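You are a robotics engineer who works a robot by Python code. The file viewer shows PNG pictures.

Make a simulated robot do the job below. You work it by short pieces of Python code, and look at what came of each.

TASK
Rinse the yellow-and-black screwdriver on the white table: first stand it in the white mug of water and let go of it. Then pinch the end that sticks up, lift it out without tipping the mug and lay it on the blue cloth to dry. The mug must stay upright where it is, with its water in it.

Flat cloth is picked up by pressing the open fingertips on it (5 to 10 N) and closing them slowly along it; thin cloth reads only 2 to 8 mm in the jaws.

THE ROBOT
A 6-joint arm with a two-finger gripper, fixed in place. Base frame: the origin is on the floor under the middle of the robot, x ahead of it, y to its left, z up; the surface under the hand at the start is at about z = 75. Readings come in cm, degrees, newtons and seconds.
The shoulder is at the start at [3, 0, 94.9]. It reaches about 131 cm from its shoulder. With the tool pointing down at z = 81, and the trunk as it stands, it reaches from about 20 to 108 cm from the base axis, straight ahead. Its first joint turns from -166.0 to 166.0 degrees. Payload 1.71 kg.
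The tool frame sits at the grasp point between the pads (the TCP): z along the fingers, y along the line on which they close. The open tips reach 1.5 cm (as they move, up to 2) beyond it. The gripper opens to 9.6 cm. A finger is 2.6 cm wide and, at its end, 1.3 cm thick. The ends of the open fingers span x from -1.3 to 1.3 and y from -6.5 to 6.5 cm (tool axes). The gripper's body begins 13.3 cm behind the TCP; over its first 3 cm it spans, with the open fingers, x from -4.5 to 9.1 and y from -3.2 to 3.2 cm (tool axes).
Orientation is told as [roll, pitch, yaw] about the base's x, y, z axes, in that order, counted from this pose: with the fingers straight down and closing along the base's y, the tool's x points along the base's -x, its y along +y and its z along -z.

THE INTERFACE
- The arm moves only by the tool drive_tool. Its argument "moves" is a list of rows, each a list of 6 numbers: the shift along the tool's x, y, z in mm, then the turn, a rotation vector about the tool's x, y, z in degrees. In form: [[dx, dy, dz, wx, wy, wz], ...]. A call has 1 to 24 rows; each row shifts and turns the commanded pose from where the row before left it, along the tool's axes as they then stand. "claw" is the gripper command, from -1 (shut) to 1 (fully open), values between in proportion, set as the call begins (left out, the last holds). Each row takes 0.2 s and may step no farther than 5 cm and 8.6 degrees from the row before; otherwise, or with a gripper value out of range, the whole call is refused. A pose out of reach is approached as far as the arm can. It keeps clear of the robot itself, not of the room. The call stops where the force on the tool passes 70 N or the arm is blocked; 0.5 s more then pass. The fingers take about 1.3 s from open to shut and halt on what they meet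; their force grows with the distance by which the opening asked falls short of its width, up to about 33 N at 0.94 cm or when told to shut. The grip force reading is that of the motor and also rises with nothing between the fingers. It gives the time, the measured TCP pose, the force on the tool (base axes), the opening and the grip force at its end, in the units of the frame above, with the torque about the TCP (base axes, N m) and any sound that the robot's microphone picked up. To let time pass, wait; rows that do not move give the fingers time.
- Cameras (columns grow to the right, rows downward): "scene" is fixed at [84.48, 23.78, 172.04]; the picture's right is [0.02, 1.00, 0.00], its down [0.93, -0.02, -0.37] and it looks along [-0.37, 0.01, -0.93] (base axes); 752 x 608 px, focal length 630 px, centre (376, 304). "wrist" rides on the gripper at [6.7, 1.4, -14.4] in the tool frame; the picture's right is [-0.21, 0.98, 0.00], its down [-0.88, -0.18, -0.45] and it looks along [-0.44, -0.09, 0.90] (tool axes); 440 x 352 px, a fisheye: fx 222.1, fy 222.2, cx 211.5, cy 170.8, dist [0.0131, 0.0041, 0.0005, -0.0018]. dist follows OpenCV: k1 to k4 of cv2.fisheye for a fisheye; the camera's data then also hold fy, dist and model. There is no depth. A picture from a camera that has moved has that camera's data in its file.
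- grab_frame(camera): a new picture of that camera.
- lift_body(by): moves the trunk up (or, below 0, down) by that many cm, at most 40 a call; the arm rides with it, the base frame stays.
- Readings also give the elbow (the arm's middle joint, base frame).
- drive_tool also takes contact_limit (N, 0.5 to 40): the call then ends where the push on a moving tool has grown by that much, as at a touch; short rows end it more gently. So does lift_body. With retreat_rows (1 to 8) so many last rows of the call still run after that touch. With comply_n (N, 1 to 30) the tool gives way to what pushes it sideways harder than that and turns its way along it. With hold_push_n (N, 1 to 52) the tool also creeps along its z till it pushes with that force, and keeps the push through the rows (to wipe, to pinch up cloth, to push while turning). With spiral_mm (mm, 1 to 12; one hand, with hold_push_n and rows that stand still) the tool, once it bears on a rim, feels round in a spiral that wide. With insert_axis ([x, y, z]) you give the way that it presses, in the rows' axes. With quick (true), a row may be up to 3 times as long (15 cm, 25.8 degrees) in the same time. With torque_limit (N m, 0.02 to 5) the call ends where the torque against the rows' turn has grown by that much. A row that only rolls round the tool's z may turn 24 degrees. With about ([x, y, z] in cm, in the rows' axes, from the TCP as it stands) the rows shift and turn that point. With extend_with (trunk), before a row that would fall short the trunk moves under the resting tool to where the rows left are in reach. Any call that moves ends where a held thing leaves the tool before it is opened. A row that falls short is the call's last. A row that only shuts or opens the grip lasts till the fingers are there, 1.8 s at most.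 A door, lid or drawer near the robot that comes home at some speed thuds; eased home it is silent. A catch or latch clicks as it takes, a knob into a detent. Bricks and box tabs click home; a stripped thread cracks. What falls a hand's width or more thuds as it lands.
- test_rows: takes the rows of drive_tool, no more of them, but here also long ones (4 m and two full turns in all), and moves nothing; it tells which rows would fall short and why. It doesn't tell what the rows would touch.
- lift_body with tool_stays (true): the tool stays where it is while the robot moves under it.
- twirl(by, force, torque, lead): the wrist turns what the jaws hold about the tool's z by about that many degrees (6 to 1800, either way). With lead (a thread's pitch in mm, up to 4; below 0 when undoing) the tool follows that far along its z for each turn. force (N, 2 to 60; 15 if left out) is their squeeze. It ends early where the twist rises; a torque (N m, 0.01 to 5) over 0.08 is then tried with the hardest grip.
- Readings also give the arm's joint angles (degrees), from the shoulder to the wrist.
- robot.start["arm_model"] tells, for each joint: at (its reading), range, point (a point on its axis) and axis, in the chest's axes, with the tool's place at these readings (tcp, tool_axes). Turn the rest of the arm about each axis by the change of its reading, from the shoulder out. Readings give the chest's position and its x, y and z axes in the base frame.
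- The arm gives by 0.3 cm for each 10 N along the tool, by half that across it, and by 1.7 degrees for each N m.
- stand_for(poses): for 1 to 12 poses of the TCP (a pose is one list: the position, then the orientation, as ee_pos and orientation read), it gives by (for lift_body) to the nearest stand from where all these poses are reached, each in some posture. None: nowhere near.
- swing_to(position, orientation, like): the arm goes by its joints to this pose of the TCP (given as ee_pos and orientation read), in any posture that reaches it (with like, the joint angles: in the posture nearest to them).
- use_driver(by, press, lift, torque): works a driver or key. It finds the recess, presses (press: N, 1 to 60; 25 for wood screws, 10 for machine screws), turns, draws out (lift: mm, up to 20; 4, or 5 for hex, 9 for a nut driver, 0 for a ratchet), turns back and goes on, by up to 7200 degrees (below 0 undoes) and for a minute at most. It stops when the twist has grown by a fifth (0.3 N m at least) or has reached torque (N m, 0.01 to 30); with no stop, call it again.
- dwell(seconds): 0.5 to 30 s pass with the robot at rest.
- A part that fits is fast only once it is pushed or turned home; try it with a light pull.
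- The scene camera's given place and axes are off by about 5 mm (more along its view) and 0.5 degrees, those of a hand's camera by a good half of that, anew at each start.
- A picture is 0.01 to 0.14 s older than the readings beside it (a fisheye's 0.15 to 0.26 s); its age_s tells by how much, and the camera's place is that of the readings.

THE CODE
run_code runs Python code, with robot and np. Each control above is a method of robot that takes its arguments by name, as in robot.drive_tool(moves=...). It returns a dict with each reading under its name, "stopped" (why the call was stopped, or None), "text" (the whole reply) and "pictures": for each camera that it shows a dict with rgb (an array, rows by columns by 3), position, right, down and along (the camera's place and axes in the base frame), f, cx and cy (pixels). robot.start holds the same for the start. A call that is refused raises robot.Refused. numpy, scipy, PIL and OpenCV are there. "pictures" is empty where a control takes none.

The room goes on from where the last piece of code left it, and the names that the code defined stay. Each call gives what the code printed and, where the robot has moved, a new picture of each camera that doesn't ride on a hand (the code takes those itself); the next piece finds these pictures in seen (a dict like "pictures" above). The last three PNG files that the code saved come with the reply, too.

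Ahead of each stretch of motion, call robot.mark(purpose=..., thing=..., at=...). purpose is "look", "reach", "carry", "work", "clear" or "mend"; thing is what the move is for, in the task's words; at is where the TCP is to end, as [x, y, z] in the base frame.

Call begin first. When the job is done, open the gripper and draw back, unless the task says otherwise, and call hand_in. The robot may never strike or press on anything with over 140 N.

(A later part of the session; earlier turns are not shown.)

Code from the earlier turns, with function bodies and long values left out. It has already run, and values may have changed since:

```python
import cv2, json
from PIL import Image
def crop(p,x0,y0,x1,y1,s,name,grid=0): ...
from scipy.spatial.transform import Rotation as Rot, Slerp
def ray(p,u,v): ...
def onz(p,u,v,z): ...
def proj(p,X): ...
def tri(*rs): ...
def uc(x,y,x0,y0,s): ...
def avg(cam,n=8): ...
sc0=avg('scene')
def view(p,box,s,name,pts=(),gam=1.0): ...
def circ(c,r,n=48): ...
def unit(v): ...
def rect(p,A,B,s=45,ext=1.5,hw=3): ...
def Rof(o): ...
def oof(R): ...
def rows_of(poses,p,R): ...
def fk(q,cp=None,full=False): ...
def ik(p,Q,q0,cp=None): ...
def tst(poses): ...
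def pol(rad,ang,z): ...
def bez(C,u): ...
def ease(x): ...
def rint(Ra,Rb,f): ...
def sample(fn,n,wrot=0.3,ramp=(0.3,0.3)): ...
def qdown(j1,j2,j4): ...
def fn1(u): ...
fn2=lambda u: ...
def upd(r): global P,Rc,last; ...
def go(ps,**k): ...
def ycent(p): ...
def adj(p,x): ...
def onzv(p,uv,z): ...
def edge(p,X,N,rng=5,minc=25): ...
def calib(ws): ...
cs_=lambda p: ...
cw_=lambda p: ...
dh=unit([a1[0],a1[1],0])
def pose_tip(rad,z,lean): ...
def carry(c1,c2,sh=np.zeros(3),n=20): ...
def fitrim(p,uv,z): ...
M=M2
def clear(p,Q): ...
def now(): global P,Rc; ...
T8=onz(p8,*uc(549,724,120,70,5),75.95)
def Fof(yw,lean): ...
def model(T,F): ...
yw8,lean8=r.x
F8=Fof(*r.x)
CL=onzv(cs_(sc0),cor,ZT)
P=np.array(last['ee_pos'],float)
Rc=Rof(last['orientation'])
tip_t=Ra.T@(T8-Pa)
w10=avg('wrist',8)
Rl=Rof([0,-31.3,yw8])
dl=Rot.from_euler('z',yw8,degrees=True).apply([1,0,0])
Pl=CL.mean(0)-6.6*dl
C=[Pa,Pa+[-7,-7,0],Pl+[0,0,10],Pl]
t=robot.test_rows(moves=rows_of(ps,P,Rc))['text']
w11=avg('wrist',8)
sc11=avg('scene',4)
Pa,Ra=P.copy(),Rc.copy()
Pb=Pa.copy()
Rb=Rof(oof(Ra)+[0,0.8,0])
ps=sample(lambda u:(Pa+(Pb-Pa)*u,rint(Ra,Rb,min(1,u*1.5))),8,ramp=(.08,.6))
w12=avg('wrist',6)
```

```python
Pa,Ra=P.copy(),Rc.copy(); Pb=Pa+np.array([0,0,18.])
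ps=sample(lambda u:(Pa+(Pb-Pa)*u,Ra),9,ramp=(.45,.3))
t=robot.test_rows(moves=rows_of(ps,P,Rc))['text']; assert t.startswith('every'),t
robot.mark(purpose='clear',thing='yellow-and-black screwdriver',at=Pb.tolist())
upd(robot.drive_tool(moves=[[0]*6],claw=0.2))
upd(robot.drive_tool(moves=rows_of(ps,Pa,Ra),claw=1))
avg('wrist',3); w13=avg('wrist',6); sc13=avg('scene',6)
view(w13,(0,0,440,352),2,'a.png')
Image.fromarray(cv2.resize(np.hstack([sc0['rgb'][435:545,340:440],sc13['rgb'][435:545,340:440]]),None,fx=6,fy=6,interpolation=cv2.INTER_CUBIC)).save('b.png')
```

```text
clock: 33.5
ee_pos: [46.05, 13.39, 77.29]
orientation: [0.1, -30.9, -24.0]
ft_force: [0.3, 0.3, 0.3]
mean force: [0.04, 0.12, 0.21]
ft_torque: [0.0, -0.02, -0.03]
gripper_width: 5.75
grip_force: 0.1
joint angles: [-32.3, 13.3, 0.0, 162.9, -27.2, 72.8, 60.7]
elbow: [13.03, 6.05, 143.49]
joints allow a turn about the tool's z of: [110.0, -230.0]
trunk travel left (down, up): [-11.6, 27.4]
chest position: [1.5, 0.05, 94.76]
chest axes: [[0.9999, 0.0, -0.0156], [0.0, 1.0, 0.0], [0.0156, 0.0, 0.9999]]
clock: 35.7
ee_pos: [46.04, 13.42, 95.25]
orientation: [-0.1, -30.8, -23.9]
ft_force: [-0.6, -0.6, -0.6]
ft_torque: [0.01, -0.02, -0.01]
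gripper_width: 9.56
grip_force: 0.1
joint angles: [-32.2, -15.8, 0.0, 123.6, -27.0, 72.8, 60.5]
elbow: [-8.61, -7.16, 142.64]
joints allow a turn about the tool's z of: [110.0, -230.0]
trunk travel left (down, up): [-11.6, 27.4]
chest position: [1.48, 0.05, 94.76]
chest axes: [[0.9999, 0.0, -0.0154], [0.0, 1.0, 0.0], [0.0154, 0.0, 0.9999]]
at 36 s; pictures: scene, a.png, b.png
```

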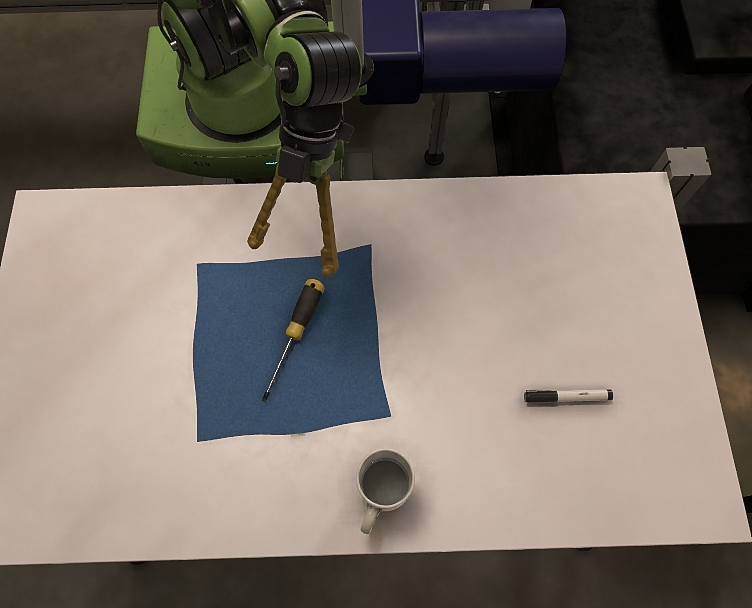

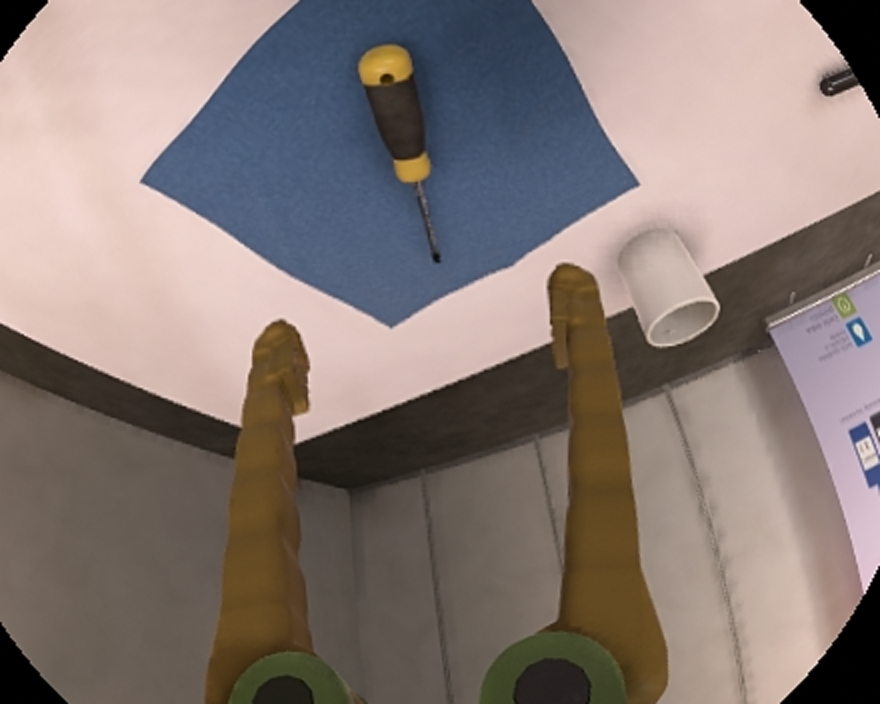

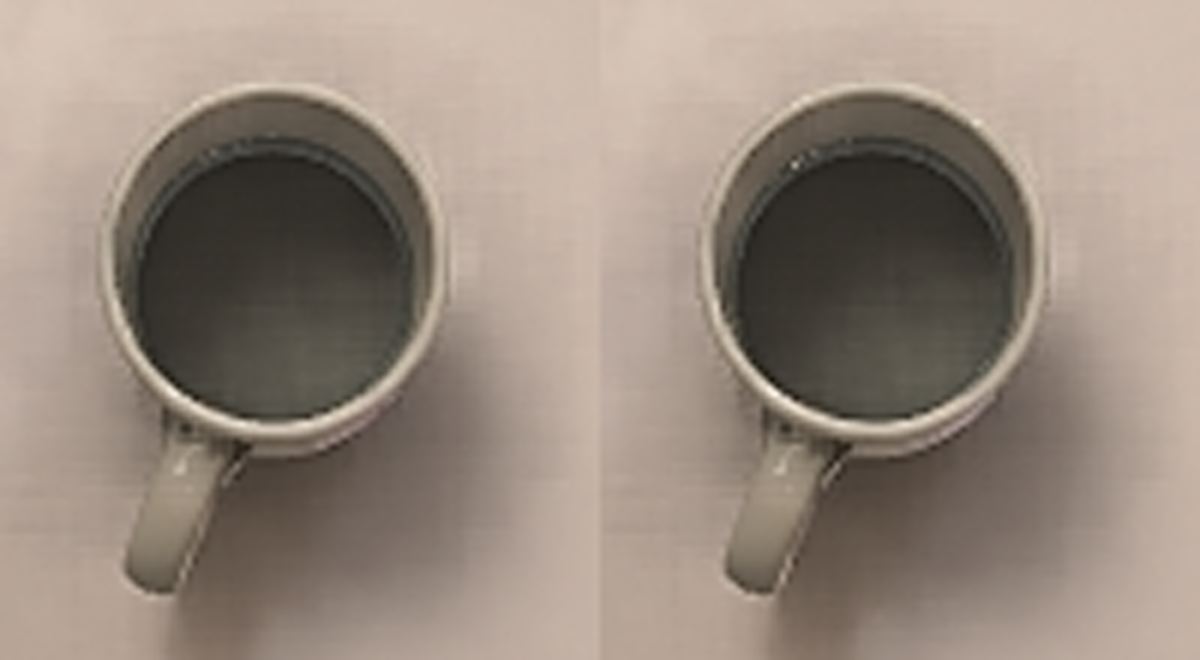

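Request:
hand_in()

```text
Handed in.
```

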